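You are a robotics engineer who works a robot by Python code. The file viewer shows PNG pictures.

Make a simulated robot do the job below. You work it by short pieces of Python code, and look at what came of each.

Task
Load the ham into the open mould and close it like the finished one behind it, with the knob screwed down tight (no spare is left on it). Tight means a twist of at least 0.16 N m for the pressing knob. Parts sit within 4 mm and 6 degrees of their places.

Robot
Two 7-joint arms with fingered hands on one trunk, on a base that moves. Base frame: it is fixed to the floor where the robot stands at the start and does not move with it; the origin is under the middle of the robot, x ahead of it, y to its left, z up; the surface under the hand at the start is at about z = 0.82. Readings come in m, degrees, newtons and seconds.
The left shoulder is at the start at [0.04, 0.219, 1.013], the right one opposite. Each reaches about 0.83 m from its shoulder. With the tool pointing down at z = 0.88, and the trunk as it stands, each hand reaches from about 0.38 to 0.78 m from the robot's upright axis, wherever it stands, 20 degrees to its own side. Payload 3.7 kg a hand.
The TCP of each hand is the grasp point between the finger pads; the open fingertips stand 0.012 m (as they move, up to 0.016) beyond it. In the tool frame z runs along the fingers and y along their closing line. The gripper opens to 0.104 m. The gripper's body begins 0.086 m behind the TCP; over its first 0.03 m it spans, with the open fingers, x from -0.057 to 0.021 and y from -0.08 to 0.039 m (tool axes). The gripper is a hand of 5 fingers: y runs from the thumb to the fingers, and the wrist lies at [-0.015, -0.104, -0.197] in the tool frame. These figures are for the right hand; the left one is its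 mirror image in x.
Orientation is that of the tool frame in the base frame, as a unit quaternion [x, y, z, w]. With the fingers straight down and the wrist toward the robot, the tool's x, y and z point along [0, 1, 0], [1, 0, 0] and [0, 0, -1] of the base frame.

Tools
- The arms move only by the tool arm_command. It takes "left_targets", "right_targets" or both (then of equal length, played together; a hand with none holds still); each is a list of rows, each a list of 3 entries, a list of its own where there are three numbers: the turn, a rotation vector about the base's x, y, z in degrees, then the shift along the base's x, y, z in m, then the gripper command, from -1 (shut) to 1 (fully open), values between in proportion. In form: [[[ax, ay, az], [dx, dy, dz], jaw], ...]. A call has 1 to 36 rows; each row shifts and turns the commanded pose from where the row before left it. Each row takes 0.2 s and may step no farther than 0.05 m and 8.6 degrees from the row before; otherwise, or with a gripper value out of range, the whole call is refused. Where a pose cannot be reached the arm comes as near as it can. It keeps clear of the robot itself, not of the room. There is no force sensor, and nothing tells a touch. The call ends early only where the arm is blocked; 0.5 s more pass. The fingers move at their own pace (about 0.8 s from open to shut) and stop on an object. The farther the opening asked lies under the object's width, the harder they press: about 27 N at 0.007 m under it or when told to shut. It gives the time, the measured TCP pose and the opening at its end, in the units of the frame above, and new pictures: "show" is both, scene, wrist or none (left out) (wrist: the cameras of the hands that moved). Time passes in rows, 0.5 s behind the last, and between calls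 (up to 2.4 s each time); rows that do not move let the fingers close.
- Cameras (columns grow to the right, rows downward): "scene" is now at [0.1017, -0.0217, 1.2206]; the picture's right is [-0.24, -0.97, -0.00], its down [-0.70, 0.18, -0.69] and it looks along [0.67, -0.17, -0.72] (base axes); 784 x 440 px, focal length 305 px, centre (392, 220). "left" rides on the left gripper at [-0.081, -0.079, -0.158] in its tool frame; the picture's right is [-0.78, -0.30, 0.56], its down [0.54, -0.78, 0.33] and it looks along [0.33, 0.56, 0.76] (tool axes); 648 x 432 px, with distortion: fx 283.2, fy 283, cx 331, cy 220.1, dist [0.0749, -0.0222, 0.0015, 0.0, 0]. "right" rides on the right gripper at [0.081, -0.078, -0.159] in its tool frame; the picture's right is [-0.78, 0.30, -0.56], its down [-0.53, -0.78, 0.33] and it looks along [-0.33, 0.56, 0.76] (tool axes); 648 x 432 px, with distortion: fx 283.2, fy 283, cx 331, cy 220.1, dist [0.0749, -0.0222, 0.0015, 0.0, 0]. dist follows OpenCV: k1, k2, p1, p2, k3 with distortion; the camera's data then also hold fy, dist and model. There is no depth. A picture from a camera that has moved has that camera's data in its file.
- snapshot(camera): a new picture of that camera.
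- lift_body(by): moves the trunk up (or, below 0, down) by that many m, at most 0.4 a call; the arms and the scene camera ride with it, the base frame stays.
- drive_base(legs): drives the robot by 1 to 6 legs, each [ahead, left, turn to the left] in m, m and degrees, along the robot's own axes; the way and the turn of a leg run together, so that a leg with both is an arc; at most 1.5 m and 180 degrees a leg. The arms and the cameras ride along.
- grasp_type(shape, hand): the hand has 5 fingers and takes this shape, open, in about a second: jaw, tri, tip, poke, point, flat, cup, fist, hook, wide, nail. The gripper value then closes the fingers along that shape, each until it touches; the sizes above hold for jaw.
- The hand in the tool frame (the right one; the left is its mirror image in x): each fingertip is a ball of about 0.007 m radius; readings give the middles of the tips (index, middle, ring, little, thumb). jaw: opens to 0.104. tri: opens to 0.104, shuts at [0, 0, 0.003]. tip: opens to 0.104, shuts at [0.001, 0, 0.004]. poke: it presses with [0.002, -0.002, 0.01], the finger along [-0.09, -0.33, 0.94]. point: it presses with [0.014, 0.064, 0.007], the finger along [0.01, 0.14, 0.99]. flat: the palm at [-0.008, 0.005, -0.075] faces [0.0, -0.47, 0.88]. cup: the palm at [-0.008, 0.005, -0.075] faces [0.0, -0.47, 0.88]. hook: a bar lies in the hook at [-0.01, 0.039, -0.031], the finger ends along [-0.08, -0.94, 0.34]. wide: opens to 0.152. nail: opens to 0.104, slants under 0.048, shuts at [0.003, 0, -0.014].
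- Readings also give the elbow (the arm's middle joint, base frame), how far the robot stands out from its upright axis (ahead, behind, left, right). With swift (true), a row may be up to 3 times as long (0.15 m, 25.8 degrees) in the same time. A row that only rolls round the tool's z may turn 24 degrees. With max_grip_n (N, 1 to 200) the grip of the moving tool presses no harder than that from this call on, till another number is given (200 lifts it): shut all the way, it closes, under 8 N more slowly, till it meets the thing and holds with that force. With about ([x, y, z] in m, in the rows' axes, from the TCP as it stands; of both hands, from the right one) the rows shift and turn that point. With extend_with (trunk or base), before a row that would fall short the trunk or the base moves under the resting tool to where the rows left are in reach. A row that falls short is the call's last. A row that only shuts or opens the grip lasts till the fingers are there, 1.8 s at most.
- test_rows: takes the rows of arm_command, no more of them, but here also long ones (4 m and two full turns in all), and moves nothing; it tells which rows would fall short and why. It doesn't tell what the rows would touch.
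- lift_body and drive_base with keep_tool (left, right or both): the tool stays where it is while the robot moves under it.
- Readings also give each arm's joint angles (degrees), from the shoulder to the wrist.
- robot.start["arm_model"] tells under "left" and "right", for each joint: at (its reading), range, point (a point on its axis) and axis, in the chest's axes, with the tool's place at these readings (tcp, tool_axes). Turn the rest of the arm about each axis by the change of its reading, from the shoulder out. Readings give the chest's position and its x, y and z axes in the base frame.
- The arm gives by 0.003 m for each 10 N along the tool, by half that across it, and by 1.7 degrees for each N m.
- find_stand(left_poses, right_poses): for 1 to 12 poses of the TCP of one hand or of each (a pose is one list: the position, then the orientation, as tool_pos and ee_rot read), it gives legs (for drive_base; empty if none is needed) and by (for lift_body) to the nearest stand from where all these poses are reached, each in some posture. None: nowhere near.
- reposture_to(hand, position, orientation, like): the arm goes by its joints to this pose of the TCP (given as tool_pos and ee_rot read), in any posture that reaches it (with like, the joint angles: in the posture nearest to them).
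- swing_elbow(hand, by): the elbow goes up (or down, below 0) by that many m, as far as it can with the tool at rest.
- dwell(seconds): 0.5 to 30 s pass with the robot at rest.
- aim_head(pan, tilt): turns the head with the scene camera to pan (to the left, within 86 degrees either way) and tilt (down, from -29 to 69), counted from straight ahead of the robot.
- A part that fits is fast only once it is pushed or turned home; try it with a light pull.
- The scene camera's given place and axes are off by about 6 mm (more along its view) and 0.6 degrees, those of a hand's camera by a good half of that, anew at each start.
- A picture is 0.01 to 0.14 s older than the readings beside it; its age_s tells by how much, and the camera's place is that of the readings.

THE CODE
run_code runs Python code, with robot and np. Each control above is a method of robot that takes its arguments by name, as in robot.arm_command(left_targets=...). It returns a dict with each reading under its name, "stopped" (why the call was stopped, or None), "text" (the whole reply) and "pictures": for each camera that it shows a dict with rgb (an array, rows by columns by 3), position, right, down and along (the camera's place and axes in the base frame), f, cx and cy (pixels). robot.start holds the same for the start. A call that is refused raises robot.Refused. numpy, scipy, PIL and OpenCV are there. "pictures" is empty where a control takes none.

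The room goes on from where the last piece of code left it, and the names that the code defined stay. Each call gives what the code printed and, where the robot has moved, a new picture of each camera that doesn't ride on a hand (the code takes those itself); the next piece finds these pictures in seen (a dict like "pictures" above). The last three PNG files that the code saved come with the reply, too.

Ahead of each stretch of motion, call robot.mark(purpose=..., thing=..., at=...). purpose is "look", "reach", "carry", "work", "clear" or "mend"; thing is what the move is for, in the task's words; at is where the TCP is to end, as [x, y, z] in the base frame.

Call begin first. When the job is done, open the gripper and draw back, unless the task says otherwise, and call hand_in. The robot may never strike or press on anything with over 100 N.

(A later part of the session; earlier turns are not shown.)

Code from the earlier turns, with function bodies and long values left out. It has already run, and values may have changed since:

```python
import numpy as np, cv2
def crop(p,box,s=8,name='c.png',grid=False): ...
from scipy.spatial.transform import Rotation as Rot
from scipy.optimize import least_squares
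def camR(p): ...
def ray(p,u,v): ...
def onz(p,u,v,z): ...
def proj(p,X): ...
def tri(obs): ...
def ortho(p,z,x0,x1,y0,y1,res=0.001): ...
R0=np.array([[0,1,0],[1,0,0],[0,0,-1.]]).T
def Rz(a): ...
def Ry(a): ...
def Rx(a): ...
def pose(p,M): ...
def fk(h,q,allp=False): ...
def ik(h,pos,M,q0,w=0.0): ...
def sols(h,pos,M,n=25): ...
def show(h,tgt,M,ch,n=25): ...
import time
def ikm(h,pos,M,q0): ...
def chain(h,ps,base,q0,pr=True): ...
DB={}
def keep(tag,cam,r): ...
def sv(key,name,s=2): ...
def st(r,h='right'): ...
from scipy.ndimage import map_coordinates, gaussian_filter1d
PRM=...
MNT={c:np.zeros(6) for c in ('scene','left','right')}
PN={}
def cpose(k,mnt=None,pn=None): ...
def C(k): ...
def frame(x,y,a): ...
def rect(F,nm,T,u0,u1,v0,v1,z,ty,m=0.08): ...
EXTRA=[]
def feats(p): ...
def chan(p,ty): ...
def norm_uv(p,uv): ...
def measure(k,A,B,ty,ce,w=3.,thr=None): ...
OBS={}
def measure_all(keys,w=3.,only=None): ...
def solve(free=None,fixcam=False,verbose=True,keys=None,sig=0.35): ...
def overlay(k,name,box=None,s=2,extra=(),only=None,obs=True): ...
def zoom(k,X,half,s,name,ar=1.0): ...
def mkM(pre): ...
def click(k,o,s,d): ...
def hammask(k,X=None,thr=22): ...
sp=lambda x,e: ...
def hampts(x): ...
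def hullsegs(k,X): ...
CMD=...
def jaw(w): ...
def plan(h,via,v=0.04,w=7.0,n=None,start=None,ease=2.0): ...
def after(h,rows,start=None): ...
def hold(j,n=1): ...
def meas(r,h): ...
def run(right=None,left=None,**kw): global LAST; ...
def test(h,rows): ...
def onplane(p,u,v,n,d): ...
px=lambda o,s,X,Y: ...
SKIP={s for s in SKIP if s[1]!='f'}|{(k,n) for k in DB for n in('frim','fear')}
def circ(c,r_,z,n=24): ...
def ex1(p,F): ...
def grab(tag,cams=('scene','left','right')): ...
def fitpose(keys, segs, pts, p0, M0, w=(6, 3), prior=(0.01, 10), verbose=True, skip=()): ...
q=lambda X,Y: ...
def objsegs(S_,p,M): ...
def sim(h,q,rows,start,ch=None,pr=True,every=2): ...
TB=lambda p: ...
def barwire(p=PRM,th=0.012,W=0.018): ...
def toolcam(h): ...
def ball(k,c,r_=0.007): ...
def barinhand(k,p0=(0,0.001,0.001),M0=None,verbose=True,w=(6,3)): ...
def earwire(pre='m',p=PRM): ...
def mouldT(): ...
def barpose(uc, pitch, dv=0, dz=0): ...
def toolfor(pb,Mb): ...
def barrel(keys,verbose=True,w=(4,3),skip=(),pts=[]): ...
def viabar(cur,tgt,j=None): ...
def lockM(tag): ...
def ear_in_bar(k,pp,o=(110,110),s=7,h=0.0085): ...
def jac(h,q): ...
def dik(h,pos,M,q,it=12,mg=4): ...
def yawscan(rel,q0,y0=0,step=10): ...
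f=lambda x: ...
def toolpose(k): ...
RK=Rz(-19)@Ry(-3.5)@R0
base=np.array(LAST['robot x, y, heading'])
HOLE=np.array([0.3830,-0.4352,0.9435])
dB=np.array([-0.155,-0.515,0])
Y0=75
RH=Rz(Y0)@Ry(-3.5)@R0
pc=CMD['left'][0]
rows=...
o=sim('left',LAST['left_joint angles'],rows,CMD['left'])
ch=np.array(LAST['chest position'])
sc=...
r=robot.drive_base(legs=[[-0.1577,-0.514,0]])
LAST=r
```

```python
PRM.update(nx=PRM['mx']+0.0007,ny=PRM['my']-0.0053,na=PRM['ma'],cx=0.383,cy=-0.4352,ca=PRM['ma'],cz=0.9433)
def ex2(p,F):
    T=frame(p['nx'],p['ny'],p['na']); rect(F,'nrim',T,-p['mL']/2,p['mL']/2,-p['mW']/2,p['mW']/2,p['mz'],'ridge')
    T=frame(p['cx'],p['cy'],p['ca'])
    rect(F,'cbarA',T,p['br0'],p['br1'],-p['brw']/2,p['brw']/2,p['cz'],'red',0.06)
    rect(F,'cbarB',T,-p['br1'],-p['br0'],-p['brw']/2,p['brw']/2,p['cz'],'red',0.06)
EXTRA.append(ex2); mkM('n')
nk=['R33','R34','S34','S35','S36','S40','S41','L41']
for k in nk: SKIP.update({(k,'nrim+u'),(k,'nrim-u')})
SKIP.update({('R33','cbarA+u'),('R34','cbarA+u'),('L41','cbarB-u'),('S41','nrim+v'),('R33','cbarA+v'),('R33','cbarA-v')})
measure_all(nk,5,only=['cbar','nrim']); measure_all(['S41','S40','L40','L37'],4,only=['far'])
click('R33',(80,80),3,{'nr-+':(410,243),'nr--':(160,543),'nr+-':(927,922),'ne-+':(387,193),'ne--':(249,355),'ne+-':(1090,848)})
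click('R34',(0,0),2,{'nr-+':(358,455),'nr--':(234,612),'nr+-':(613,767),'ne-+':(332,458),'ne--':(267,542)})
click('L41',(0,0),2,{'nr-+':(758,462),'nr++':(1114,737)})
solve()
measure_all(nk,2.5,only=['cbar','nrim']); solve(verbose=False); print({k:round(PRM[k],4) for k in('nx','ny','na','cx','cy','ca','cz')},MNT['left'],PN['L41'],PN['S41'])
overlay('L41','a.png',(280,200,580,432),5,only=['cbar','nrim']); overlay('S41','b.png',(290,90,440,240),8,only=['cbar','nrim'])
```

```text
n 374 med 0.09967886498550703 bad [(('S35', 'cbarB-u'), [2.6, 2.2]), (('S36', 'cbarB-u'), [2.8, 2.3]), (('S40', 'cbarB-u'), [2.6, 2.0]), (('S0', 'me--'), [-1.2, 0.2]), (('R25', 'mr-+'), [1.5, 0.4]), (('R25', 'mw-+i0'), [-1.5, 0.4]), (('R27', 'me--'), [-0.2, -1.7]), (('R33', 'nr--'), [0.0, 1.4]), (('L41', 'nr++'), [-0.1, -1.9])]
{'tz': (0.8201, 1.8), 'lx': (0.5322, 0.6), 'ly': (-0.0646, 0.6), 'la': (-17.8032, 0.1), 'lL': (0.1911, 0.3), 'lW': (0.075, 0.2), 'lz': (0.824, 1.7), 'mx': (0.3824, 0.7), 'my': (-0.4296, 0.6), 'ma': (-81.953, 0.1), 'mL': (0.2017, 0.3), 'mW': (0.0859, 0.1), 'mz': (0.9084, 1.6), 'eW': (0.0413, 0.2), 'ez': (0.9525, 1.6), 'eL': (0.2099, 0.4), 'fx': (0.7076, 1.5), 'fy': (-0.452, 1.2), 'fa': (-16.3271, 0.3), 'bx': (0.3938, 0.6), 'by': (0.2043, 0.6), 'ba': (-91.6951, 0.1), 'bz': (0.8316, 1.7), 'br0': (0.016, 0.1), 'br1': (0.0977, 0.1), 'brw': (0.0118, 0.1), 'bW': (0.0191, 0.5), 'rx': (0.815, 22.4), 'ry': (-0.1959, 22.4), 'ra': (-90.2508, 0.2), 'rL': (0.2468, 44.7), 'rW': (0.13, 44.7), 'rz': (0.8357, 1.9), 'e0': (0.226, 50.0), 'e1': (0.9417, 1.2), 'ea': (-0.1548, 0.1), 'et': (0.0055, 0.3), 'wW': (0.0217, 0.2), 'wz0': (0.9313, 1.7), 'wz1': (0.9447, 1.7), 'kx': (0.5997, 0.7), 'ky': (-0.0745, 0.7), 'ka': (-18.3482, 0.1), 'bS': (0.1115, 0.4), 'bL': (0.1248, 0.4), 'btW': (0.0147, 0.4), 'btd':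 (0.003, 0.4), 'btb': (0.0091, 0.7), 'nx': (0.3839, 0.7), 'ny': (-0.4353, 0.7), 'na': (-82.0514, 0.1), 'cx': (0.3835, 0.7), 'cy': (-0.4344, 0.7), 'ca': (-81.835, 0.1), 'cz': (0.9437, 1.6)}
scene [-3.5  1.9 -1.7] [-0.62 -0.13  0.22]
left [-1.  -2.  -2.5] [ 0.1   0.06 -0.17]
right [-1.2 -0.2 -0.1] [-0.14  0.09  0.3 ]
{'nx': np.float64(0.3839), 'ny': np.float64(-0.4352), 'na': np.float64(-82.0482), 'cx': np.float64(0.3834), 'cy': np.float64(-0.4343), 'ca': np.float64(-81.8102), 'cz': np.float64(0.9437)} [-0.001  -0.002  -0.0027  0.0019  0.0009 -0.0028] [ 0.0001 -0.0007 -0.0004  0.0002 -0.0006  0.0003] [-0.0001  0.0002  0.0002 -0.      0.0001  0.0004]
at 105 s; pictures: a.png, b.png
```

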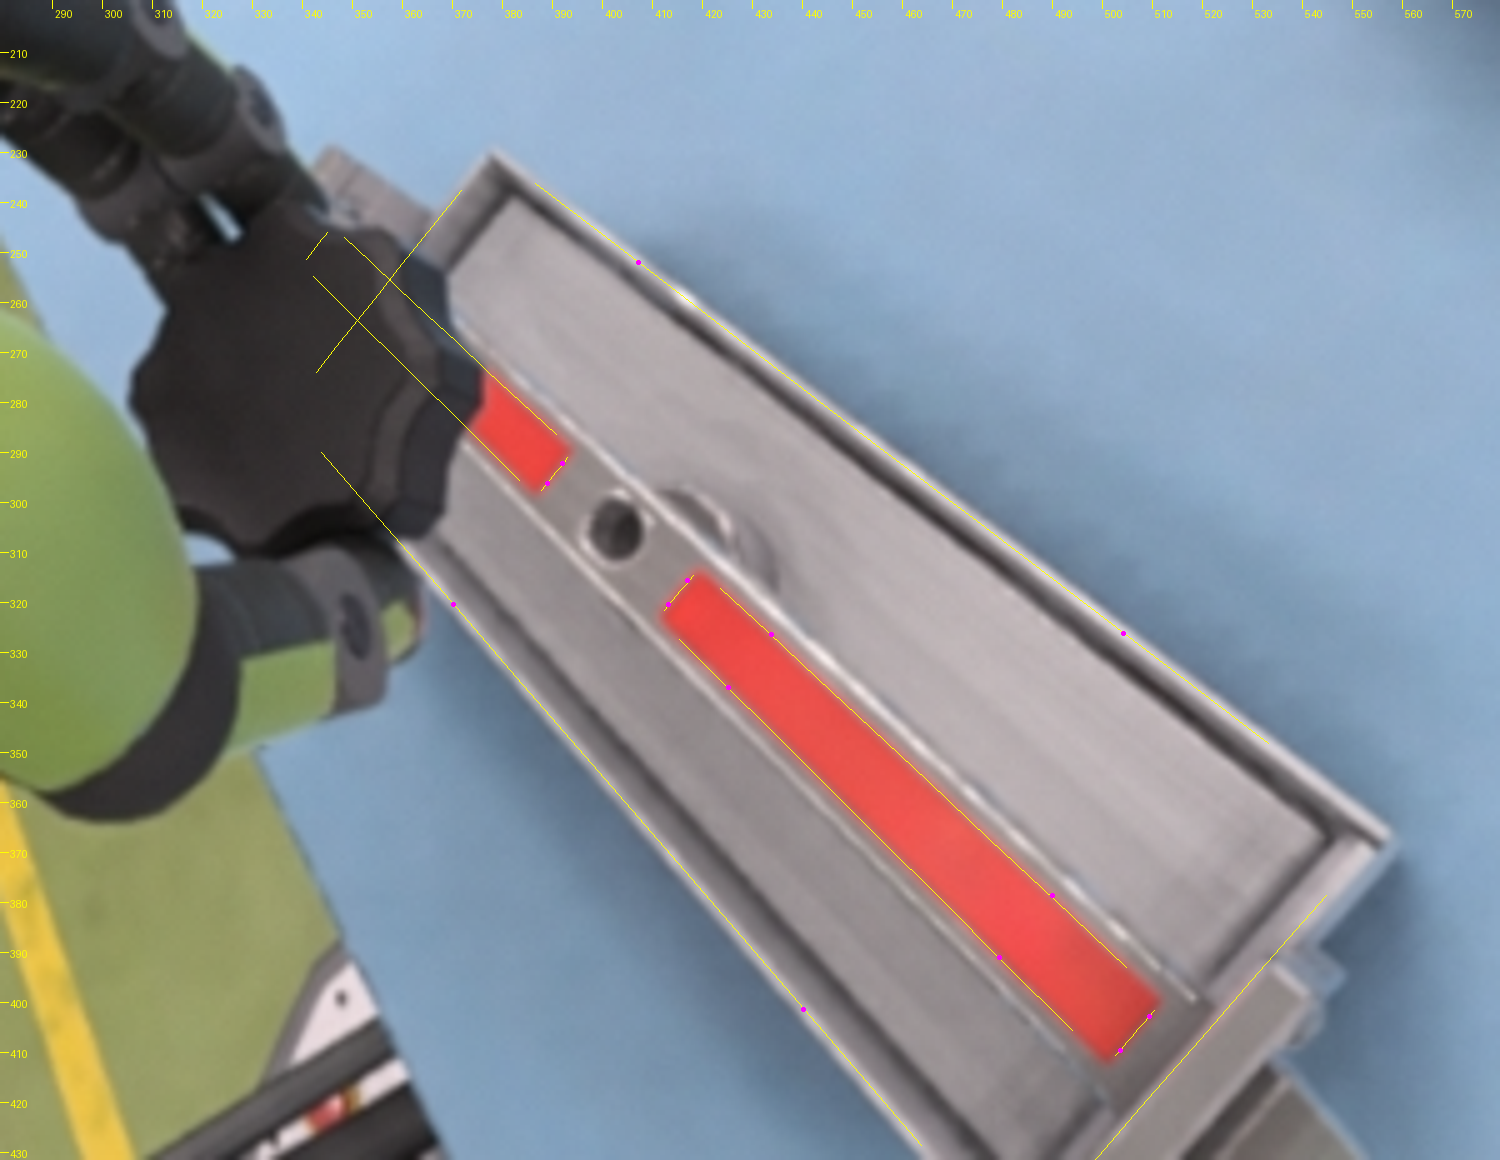

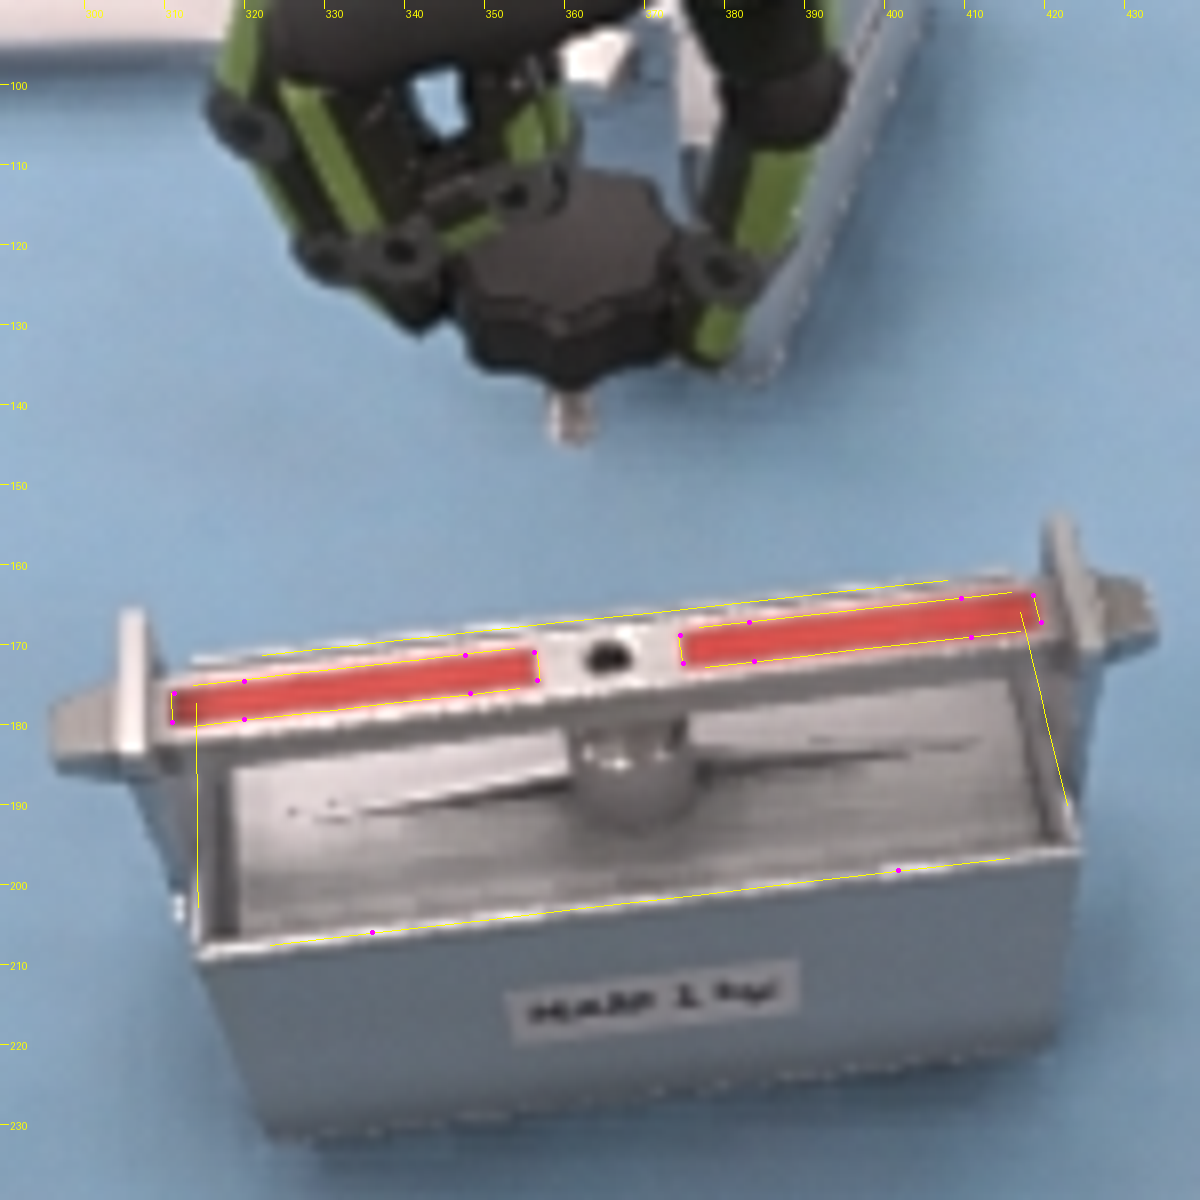

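```python
tt=np.linspace(0,2*np.pi,96,endpoint=False)
def knobslices(sh):
    r0,am,H,chf=sh; out=[]
    for z,dr in((0,-chf),(-chf,0),(-(chf+H)/2*0.7,0),(-H*0.7,0),(-H,0)):
        r_=r0+dr+am*np.cos(8*tt); out.append(np.c_[r_*np.cos(tt),r_*np.sin(tt),np.full(96,z)])
    return out
def sd_poly(Pq,poly):
    a=poly;b=np.roll(poly,-1,0);d=b-a; w=Pq[:,None]-a[None]; t=np.clip((w*d).sum(2)/(d*d).sum(1),0,1)
    dist=np.linalg.norm(w-t[...,None]*d,axis=2).min(1)
    cr=((a[None,:,1]>Pq[:,None,1])!=(b[None,:,1]>Pq[:,None,1]))&(Pq[:,None,0]<(d[:,0]*(Pq[:,None,1]-a[None,:,1])/(d[:,1]+1e-12)+a[:,0]))
    return np.where(cr.sum(1)%2==1,-dist,dist)
def knob_sd(ck,p,M,sh,Q):
    return np.min([sd_poly(Q,proj(ck,s@M.T+p)) for s in knobslices(sh)],0)
def knob_edge(k,p,M,sh,w=5,thr=35):
    ck=C(k); c=proj(ck,p+M@[0,0,-sh[2]/2])[0]; im=DB[k]['rgb'].astype(float).mean(2); Q=[]
    allp=np.vstack([proj(ck,s@M.T+p) for s in knobslices(sh)]); rel=allp-c; an=np.arctan2(rel[:,1],rel[:,0]); rr=np.linalg.norm(rel,axis=1)
    for a in np.linspace(-np.pi,np.pi,90,endpoint=False):
        m=np.abs((an-a+np.pi)%(2*np.pi)-np.pi)<0.06
        if not m.any(): continue
        s=rr[m].max()+np.arange(-w-2,w+2.01,0.25); G=c+s[:,None]*[np.cos(a),np.sin(a)]
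        if G.min()<0: continue
        pr=map_coordinates(im,[G[:,1],G[:,0]],order=1); g=gaussian_filter1d(pr,2,order=1); g[:8]=0;g[-8:]=0; j=g.argmax()
        if pr[min(j+8,len(pr)-1)]-pr[j-8]>thr and pr[:max(j-6,1)].max()<85 and pr[min(j+8,len(pr)-1)]>95: Q.append(G[j])
    return np.array(Q)
def fitknob(keys,p0,M0,sh,freeshape=False,tilt=5.,pts=[],w=(5,2.5),pr=True):
    p,M=np.array(p0,float),M0
    for ww in w:
        Qs={k:knob_edge(k,p,M,sh,ww) for k in keys}; cs={k:C(k) for k in set(keys)|{a[0] for a in pts}}
        def un(x): return p0+x[:3]*1e-3,Rot.from_rotvec(x[3:6],degrees=True).as_matrix()@M0,(x[6:]*1e-3 if freeshape else sh)
        def f(x):
            pp,MM,s_=un(x)
            return np.concatenate([knob_sd(cs[k],pp,MM,s_,Qs[k])/0.7 for k in keys if len(Qs[k])]+[(proj(cs[k],pp+MM@np.array(X))[0]-uv)/0.3 for k,X,uv in pts]+[x[:3]/8,x[3:5]/tilt])
        x0=np.r_[(p-p0)*1e3,Rot.from_matrix(M@M0.T).as_rotvec(degrees=True)]
        if freeshape: x0=np.r_[x0,np.array(sh)*1e3]
        r=least_squares(f,x0,loss='soft_l1',diff_step=None,max_nfev=30); p,M,sh=un(r.x)
    if pr: print({k:len(Qs[k]) for k in keys},'med',np.median(np.abs(r.fun)).round(2),'p',p,'axis',M[:,2],'phase %.1f'%(np.degrees(np.arctan2(M[1,0],M[0,0]))),'sd',np.sqrt(np.diag(np.linalg.inv(r.jac.T@r.jac))).round(2))
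    return p,M,sh,Qs
def knobsegs(p,M,sh,L=None):
    E=[]
    for s in knobslices(sh)[1::3]:
        X=(s@M.T+p)[::2]; E+=list(zip(X,np.roll(X,-1,0)))
    if L: E.append((p,p+M@[0,0,-L]))
    return E
t=time.time()
p,M,SH,Qs=fitknob(['L36','L37','R16','R15','R21','R2','S32'],np.array([0.8293,0.1451,0.873]),Rz(3.5),(0.023,0.0014,0.016,0.002),freeshape=True,tilt=3); print(SH,time.time()-t)
K0=(p,M)
overlay('L37','a.png',(260,190,420,360),6,knobsegs(p,M,SH),only=[]);overlay('R16','b.png',(444,100,535,176),10,knobsegs(p,M,SH,0.05),only=[])
```

```text
{'L36': 88, 'L37': 88, 'R16': 51, 'R15': 50, 'R21': 40, 'R2': 77, 'S32': 63} med 0.46 p [0.8289 0.145  0.8708] axis [-0.0189 -0.0056  0.9998] phase 3.3 sd [0.18 0.11 0.27 0.41 0.53 0.38 0.11 0.07 0.31 0.15]
[ 0.023   0.0015  0.012  -0.0002] 11.846258163452148
at 105 s; pictures: a.png, b.png
```

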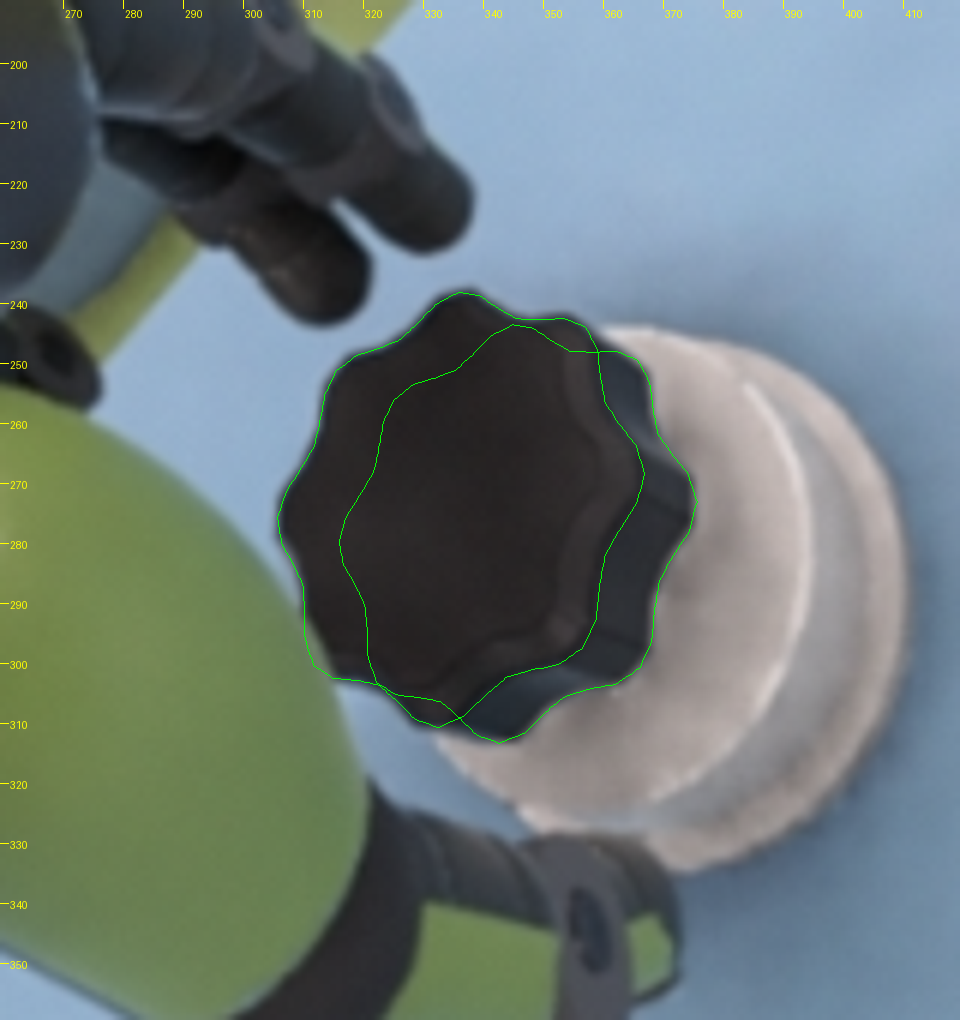

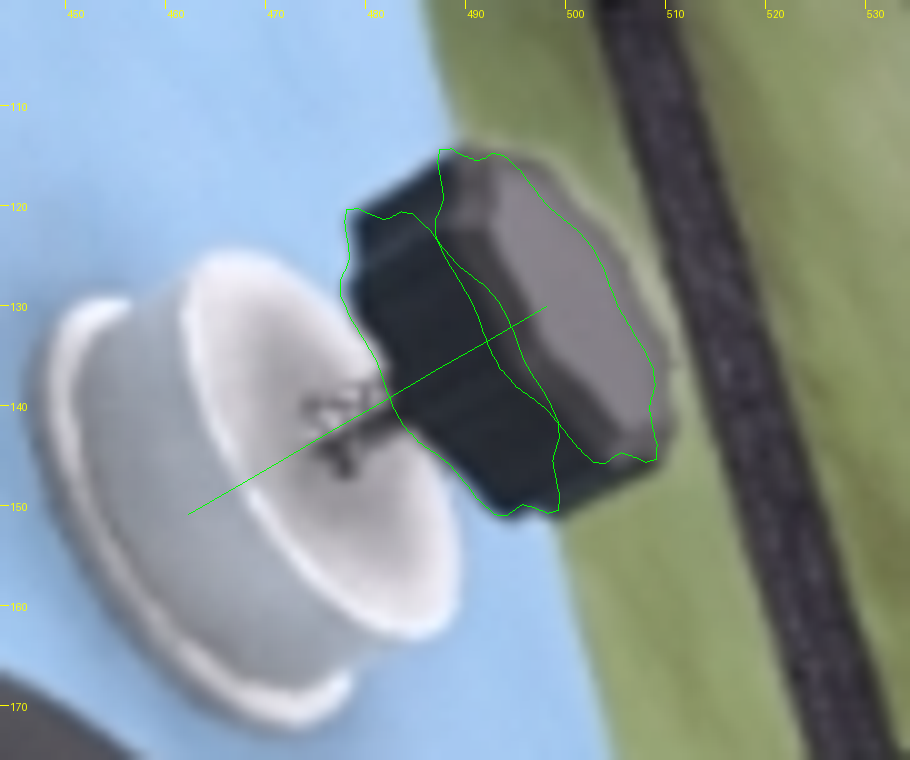

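```python
import inspect
print([k for k in DB if k.endswith('41') or k.endswith('40')])
print('K0' in globals() and K0)
pT,MT=toolpose('L41'); print(pT,MT)
zoom('S41',np.array([0.3834,-0.4343,0.99]),55,8,'a.png',1.2)
sv('L41','b.png')
```

```text
['L40', 'S40', 'S41', 'L41', 'R41']
(array([0.8289, 0.145 , 0.8708]), array([[ 0.9981, -0.0581, -0.0189],
       [ 0.058 ,  0.9983, -0.0056],
       [ 0.0192,  0.0045,  0.9998]]))
[ 0.3834 -0.431   1.0535] [[-0.9649  0.2619  0.0167]
 [ 0.2625  0.9628  0.0643]
 [ 0.0008  0.0664 -0.9978]]
S41 (297, 98, 429, 208) 8
at 105 s; pictures: a.png, b.png
```

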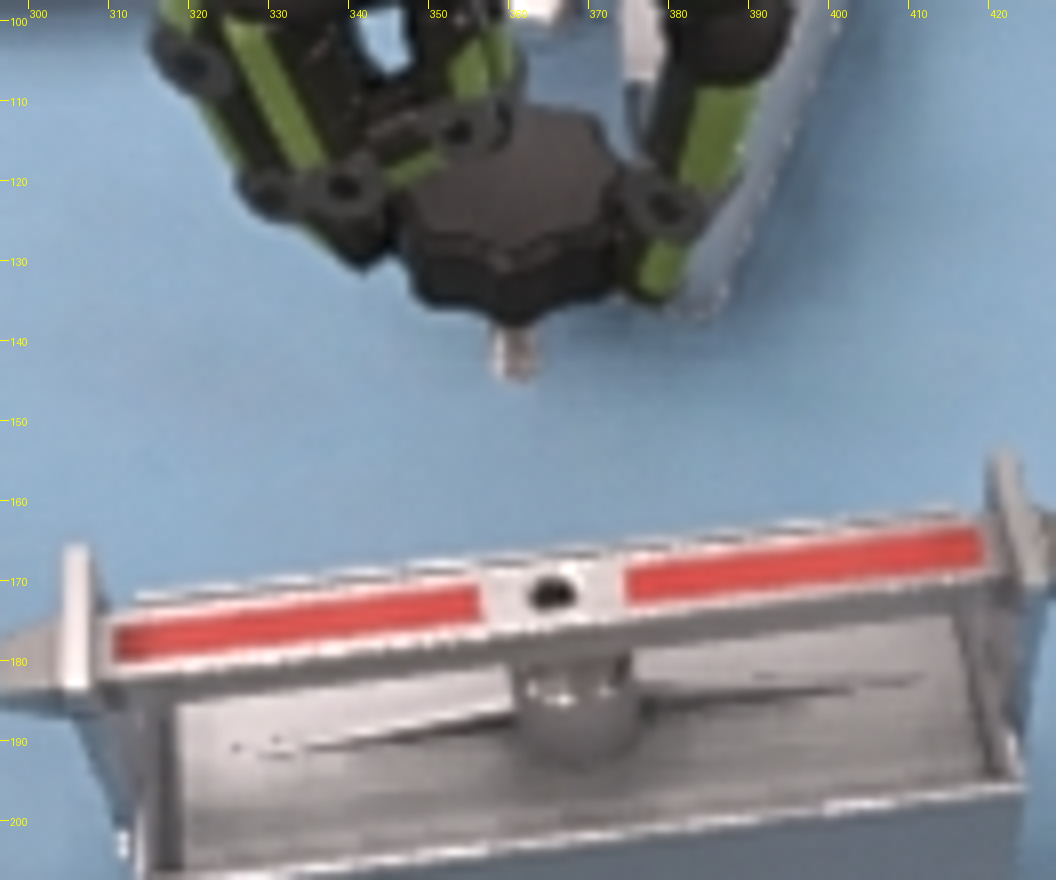

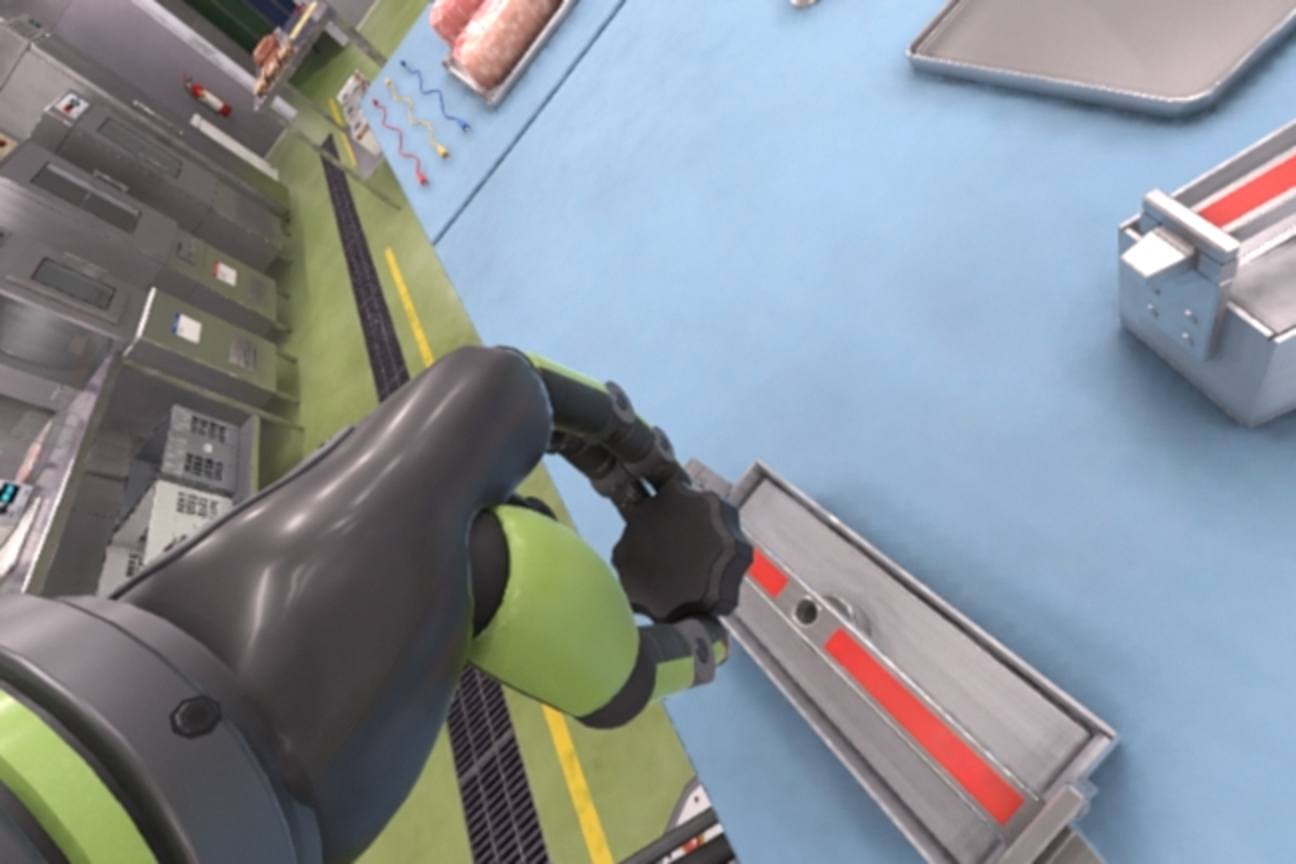

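```python
zoom('L41',pT,50,8,'a.png',1.2)
```

```text
(p, u, v, z)
L41 (275, 223, 395, 323) 8
at 105 s; pictures: a.png
```

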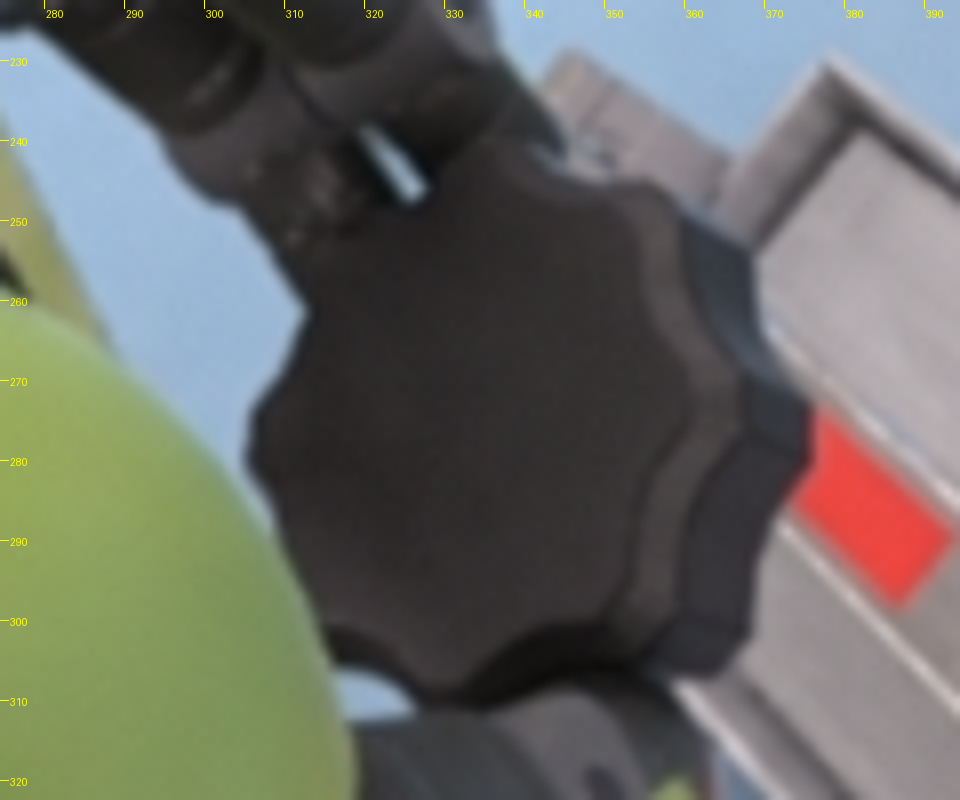

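```python
X,res=tri([(C('L41'),335.5,275.5),(C('S41'),360.5,120.5)]); print(X,res)
A=onz(C('L41'),366.5,274,X[2]); ph=np.degrees(np.arctan2(A[1]-X[1],A[0]-X[0])); print(ph,np.linalg.norm(A-X))
pk,Mk,sh,Qs=fitknob(['L41','S41'],X,Rz(ph),SH,w=(3,2))
for L in (0.046,0.048,0.05,0.052): print(L,pk+Mk@[0,0,-L],proj(C('S41'),pk+Mk@[0,0,-L])[0])
overlay('L41','a.png',(275,223,395,323),8,extra=knobsegs(pk,Mk,SH,0.05),only=['cbar'])
overlay('S41','b.png',(315,98,415,188),10,extra=knobsegs(pk,Mk,SH,0.05),only=['cbar'])
```

```text
[ 0.3845 -0.4355  1.0582] [array([0.1, 0.1]), array([-0., -0.])]
-40.90686757161798 0.023050976966749744
{'L41': 60, 'S41': 41} med 0.23 p [ 0.3841 -0.4348  1.0583] axis [-0.019  -0.0526  0.9984] phase -39.5 sd [0.12 0.16 0.19 0.88 0.84 0.62]
0.046 [ 0.385  -0.4324  1.0123] [361.2086 143.0157]
0.048 [ 0.385  -0.4323  1.0104] [361.2582 143.9088]
0.05 [ 0.3851 -0.4322  1.0084] [361.3075 144.7957]
0.052 [ 0.3851 -0.4321  1.0064] [361.3565 145.6764]
at 105 s; pictures: a.png, b.png
```

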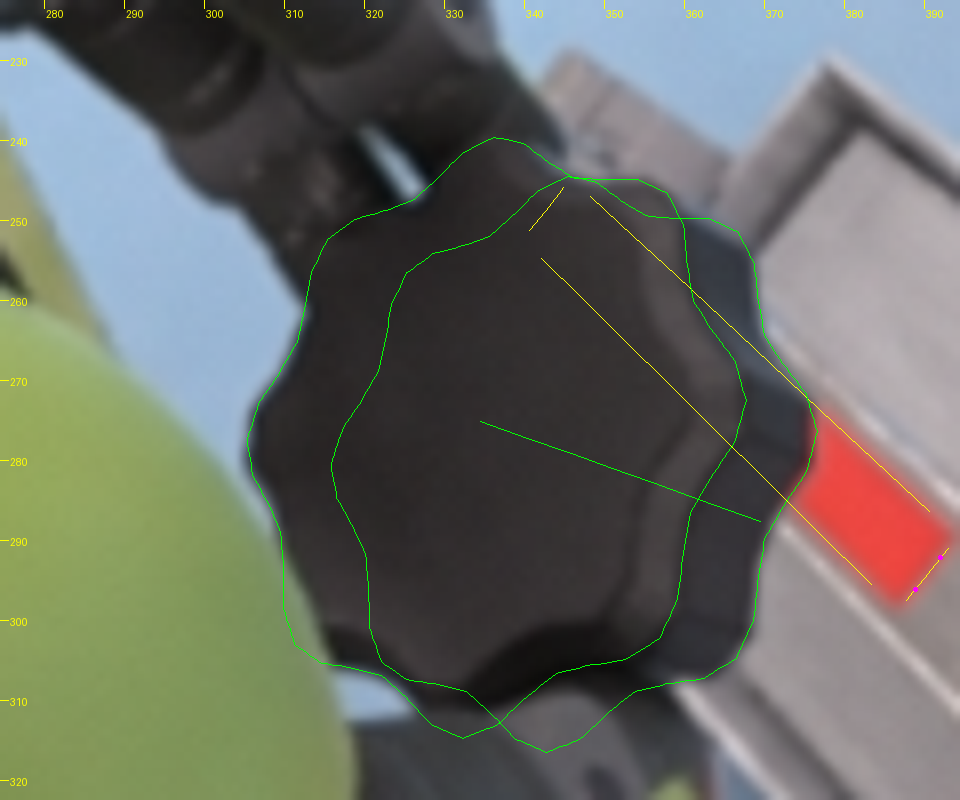

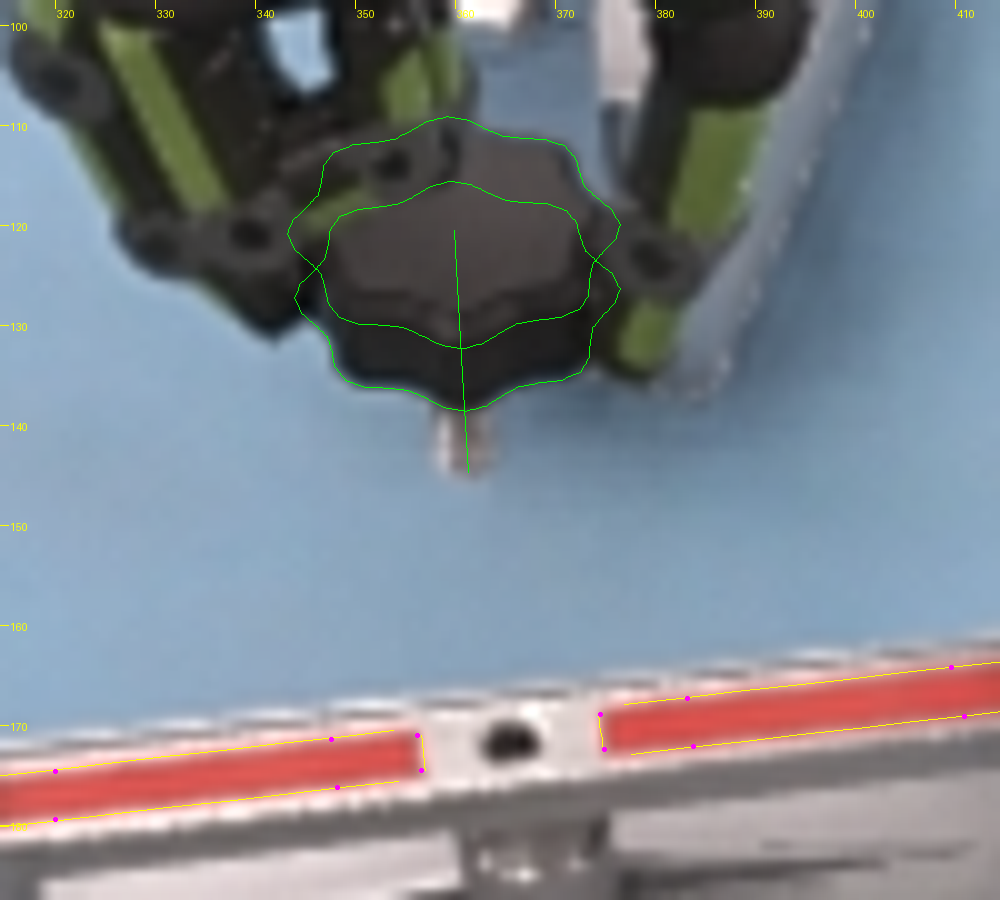

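```python
pk,Mk,sh,Qs=fitknob(['L41','S41'],pk,Mk,SH,w=(2,),pts=[('S41',[0,0,-0.0465],np.array([360.9,143.2]))])
prel=MT.T@(pk-pT); Mrel=MT.T@Mk; print('rel',prel,'axis',Mrel[:,2])
HOLE=np.array([PRM['cx'],PRM['cy'],PRM['cz']])
Mt=Rz(78)@R0
tip_rel=prel+Mrel@[0,0,-0.0465]; print('tip rel',tip_rel)
print('offset cam vs cmd',pT-CMD['left'][0],Rot.from_matrix(MT@CMD['left'][1].T).as_rotvec(degrees=True))
tgt=HOLE+[0,0,0.005]-Mt@tip_rel-(pT-CMD['left'][0]); print(tgt, 'axis',Mt@Mrel[:,2])
rows=plan('left',[(tgt,Mt,-1)],v=0.015,w=3); print(len(rows)); test('left',rows)
```

```text
{'L41': 59, 'S41': 41} med 0.23 p [ 0.3841 -0.4349  1.0583] axis [-0.0225 -0.0618  0.9978] phase -39.3 sd [0.12 0.15 0.17 0.56 0.56 0.58]
rel [-0.0017 -0.0032 -0.005 ] axis [ 0.0063  0.0008 -1.    ]
tip rel [-0.002  -0.0032  0.0415]
offset cam vs cmd [0.0003 0.0005 0.0005] [ 0.0952 -0.132   0.0658]
[ 0.3818 -0.4312  0.9897] axis [-0.006   0.0021  1.    ]
7
7 rows: every row is in reach
left fingertips at the last pose, as now bent (base frame): [[0.393, -0.411, 0.986], [0.376, -0.409, 0.986], [0.355, -0.432, 1.056], [0.343, -0.431, 1.061], [0.373, -0.462, 0.987]]
at 105 s; pictures: scene
```

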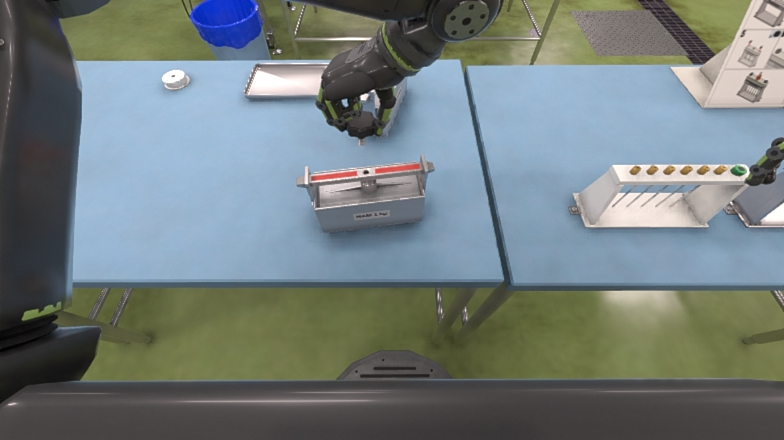

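```python
robot.mark(purpose='carry',thing='pressing knob',at=[float(x) for x in tgt])
r=run(left=rows)
grab('42',('scene','left'))
zoom('S42',HOLE+[0,0,0.015],40,10,'a.png',1.3)
sv('L42','b.png')
print(r['left_fingertips'] if 'left_fingertips' in r else [k for k in r])
```

```text
t 106.9 stopped None left [0.3807, -0.4329, 0.9902] [ 0.09 -0.26 77.83] open 0.0333 q [115.0, 2.5, -117.2, 91.5, 101.6, -99.8, 156.8] elb [0.2644, -0.2711, 1.3007]
   err mm [-1.1 -1.7  0.5] deg [ 0.22 -0.14 -0.17]
["left joints allow a turn about the tool's z of: [130.0, -50.0]"]
S42 (312, 125, 416, 205) 10
[[-0.0078, 0.0254, 0.0043], [0.0089, 0.0227, 0.004], [0.0251, -0.0044, -0.0657], [0.0369, -0.0054, -0.0705], [0.0005, -0.0293, 0.0027]]
at 107 s; pictures: scene, a.png, b.png
```

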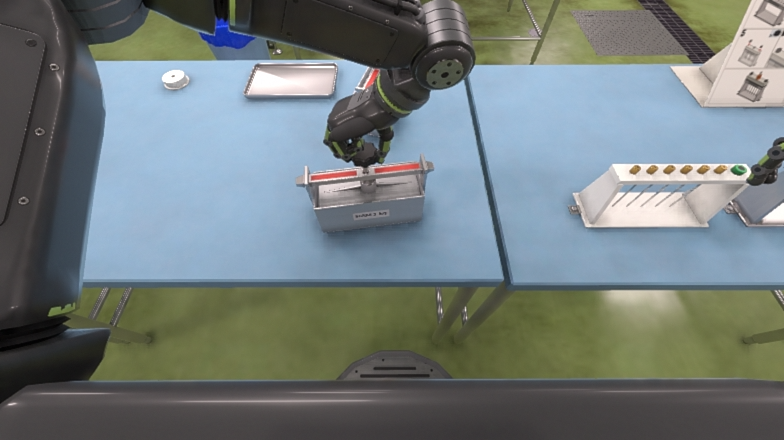

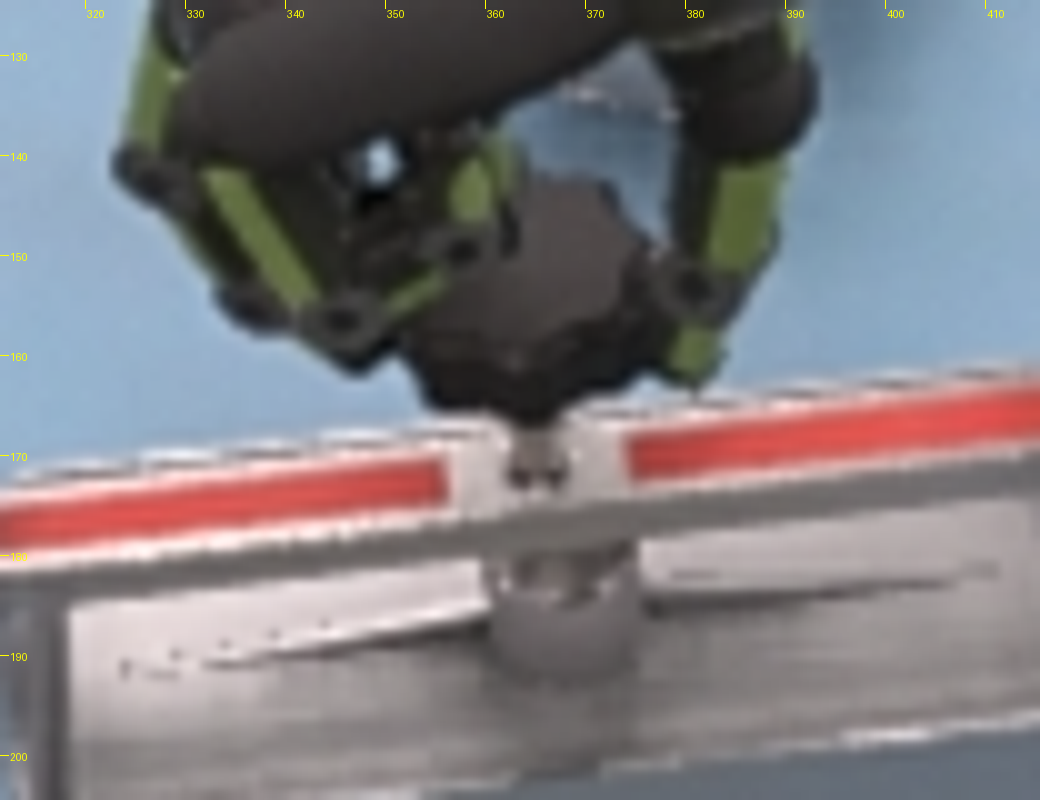

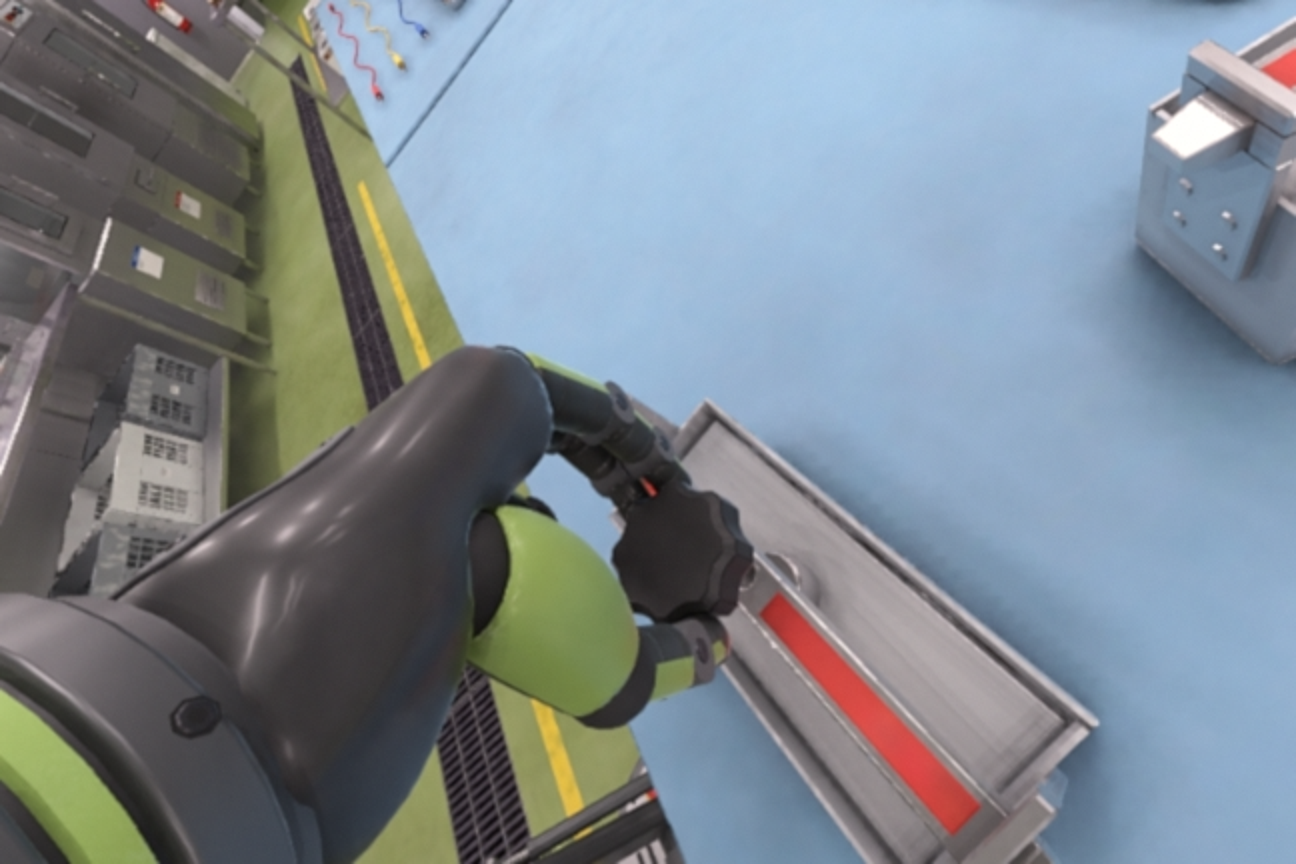

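```python
print({k:v for k,v in SKIP.items() if k in('L41','S41')} if isinstance(SKIP,dict) else [s for s in SKIP if s[0] in('L41','S41')])
print(type(SKIP))
overlay('L42','a.png',(290,180,570,432),4,only=['cbar','nrim'])
overlay('S42','b.png',(290,140,445,240),7,only=['cbar','nrim'])
```

```text
[('L41', 'nrim-u'), ('S41', 'nrim+u'), ('S41', 'nrim+v'), ('L41', 'nrim+u'), ('L41', 'cbarB-u'), ('S41', 'nrim-u')]
<class 'set'>
at 107 s; pictures: a.png, b.png
```

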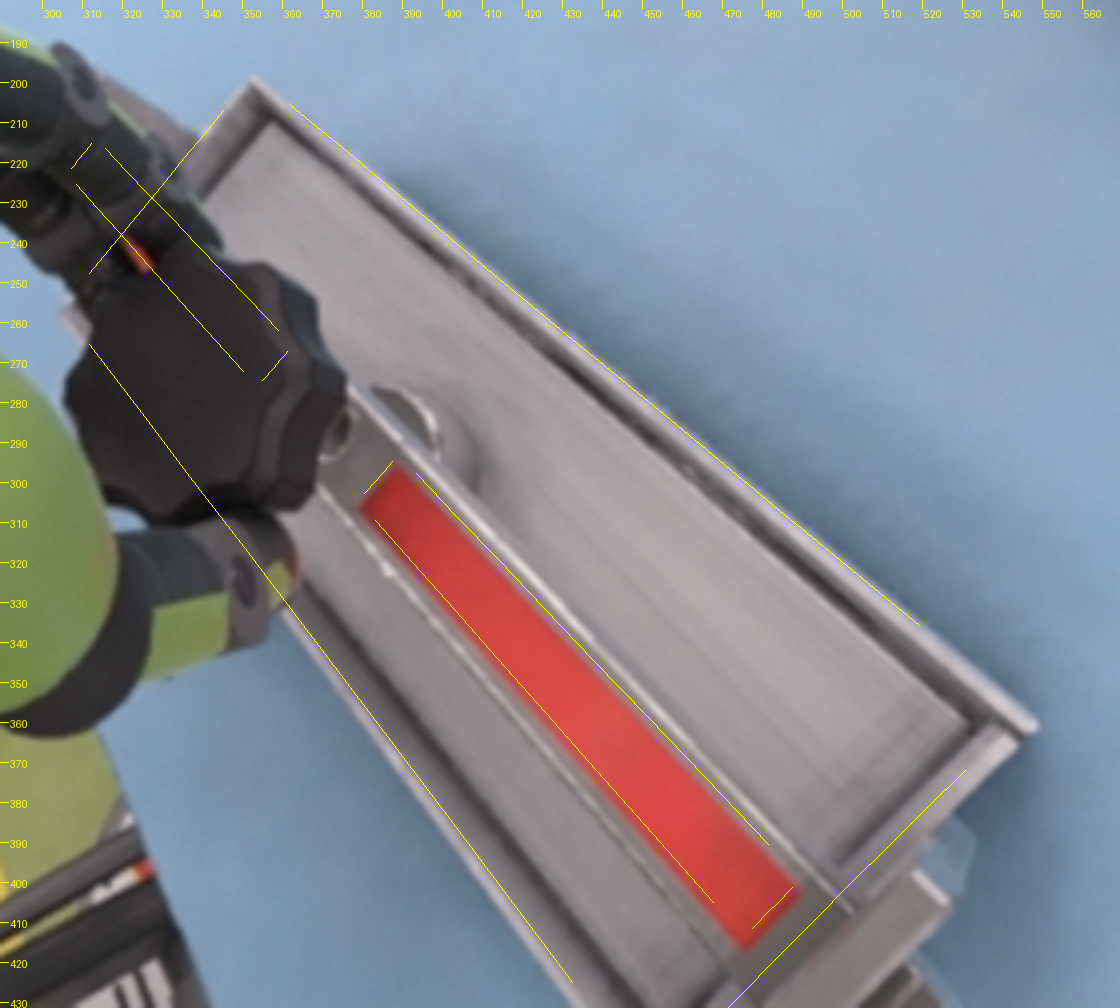

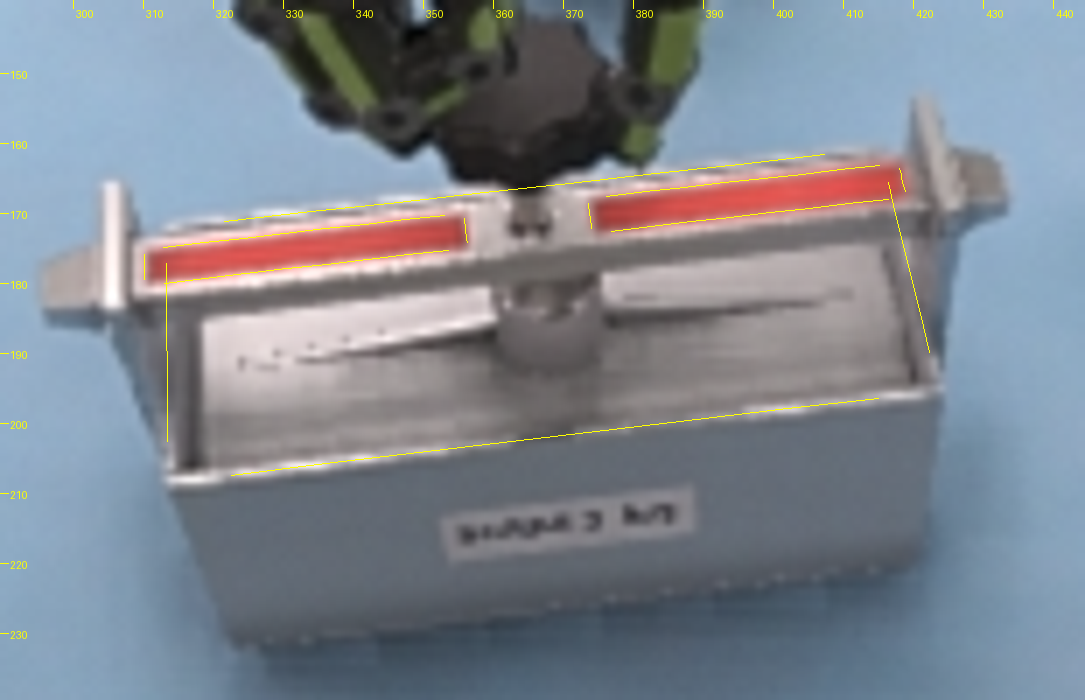

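```python
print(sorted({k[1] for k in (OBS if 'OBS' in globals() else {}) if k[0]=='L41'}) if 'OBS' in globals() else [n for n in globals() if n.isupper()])
for e in ['nrim+u','nrim-u','nrim+v']: SKIP.add(('S42',e))
for e in ['nrim+u','nrim-u','cbarB-u','cbarB+u','cbarB+v','cbarB-v']: SKIP.add(('L42',e))
for w in (4,2.5):
    measure_all(['L42','S42'],w,only=['cbar','nrim']); solve(free=[],fixcam=True,keys=['L42','S42'],verbose=False)
overlay('L42','a.png',(290,180,570,432),4,only=['cbar','nrim'])
pT,MT=toolpose('L42'); print(pT,pT-CMD['left'][0],Rot.from_matrix(MT@CMD['left'][1].T).as_rotvec(degrees=True))
print('tip',pT+MT@tip_rel,(pT+MT@tip_rel-HOLE)*1000)
pk,Mk,sh,Qs=fitknob(['L42','S42'],pT+MT@prel,MT@Mrel,SH,w=(2,),tilt=0.7)
print((pk+Mk@[0,0,-0.0465]-HOLE)*1000)
overlay('S42','b.png',(335,135,395,195),16,extra=knobsegs(pk,Mk,SH,0.0465),only=['cbar'])
```

```text
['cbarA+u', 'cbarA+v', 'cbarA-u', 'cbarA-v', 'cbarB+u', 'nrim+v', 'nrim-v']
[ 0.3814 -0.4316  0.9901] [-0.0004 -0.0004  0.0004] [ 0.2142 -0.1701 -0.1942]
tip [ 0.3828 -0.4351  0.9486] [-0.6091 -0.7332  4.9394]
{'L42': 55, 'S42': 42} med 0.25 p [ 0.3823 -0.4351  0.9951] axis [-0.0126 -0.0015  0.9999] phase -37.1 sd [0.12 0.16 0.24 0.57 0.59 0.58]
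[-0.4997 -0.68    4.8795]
at 107 s; pictures: a.png, b.png
```

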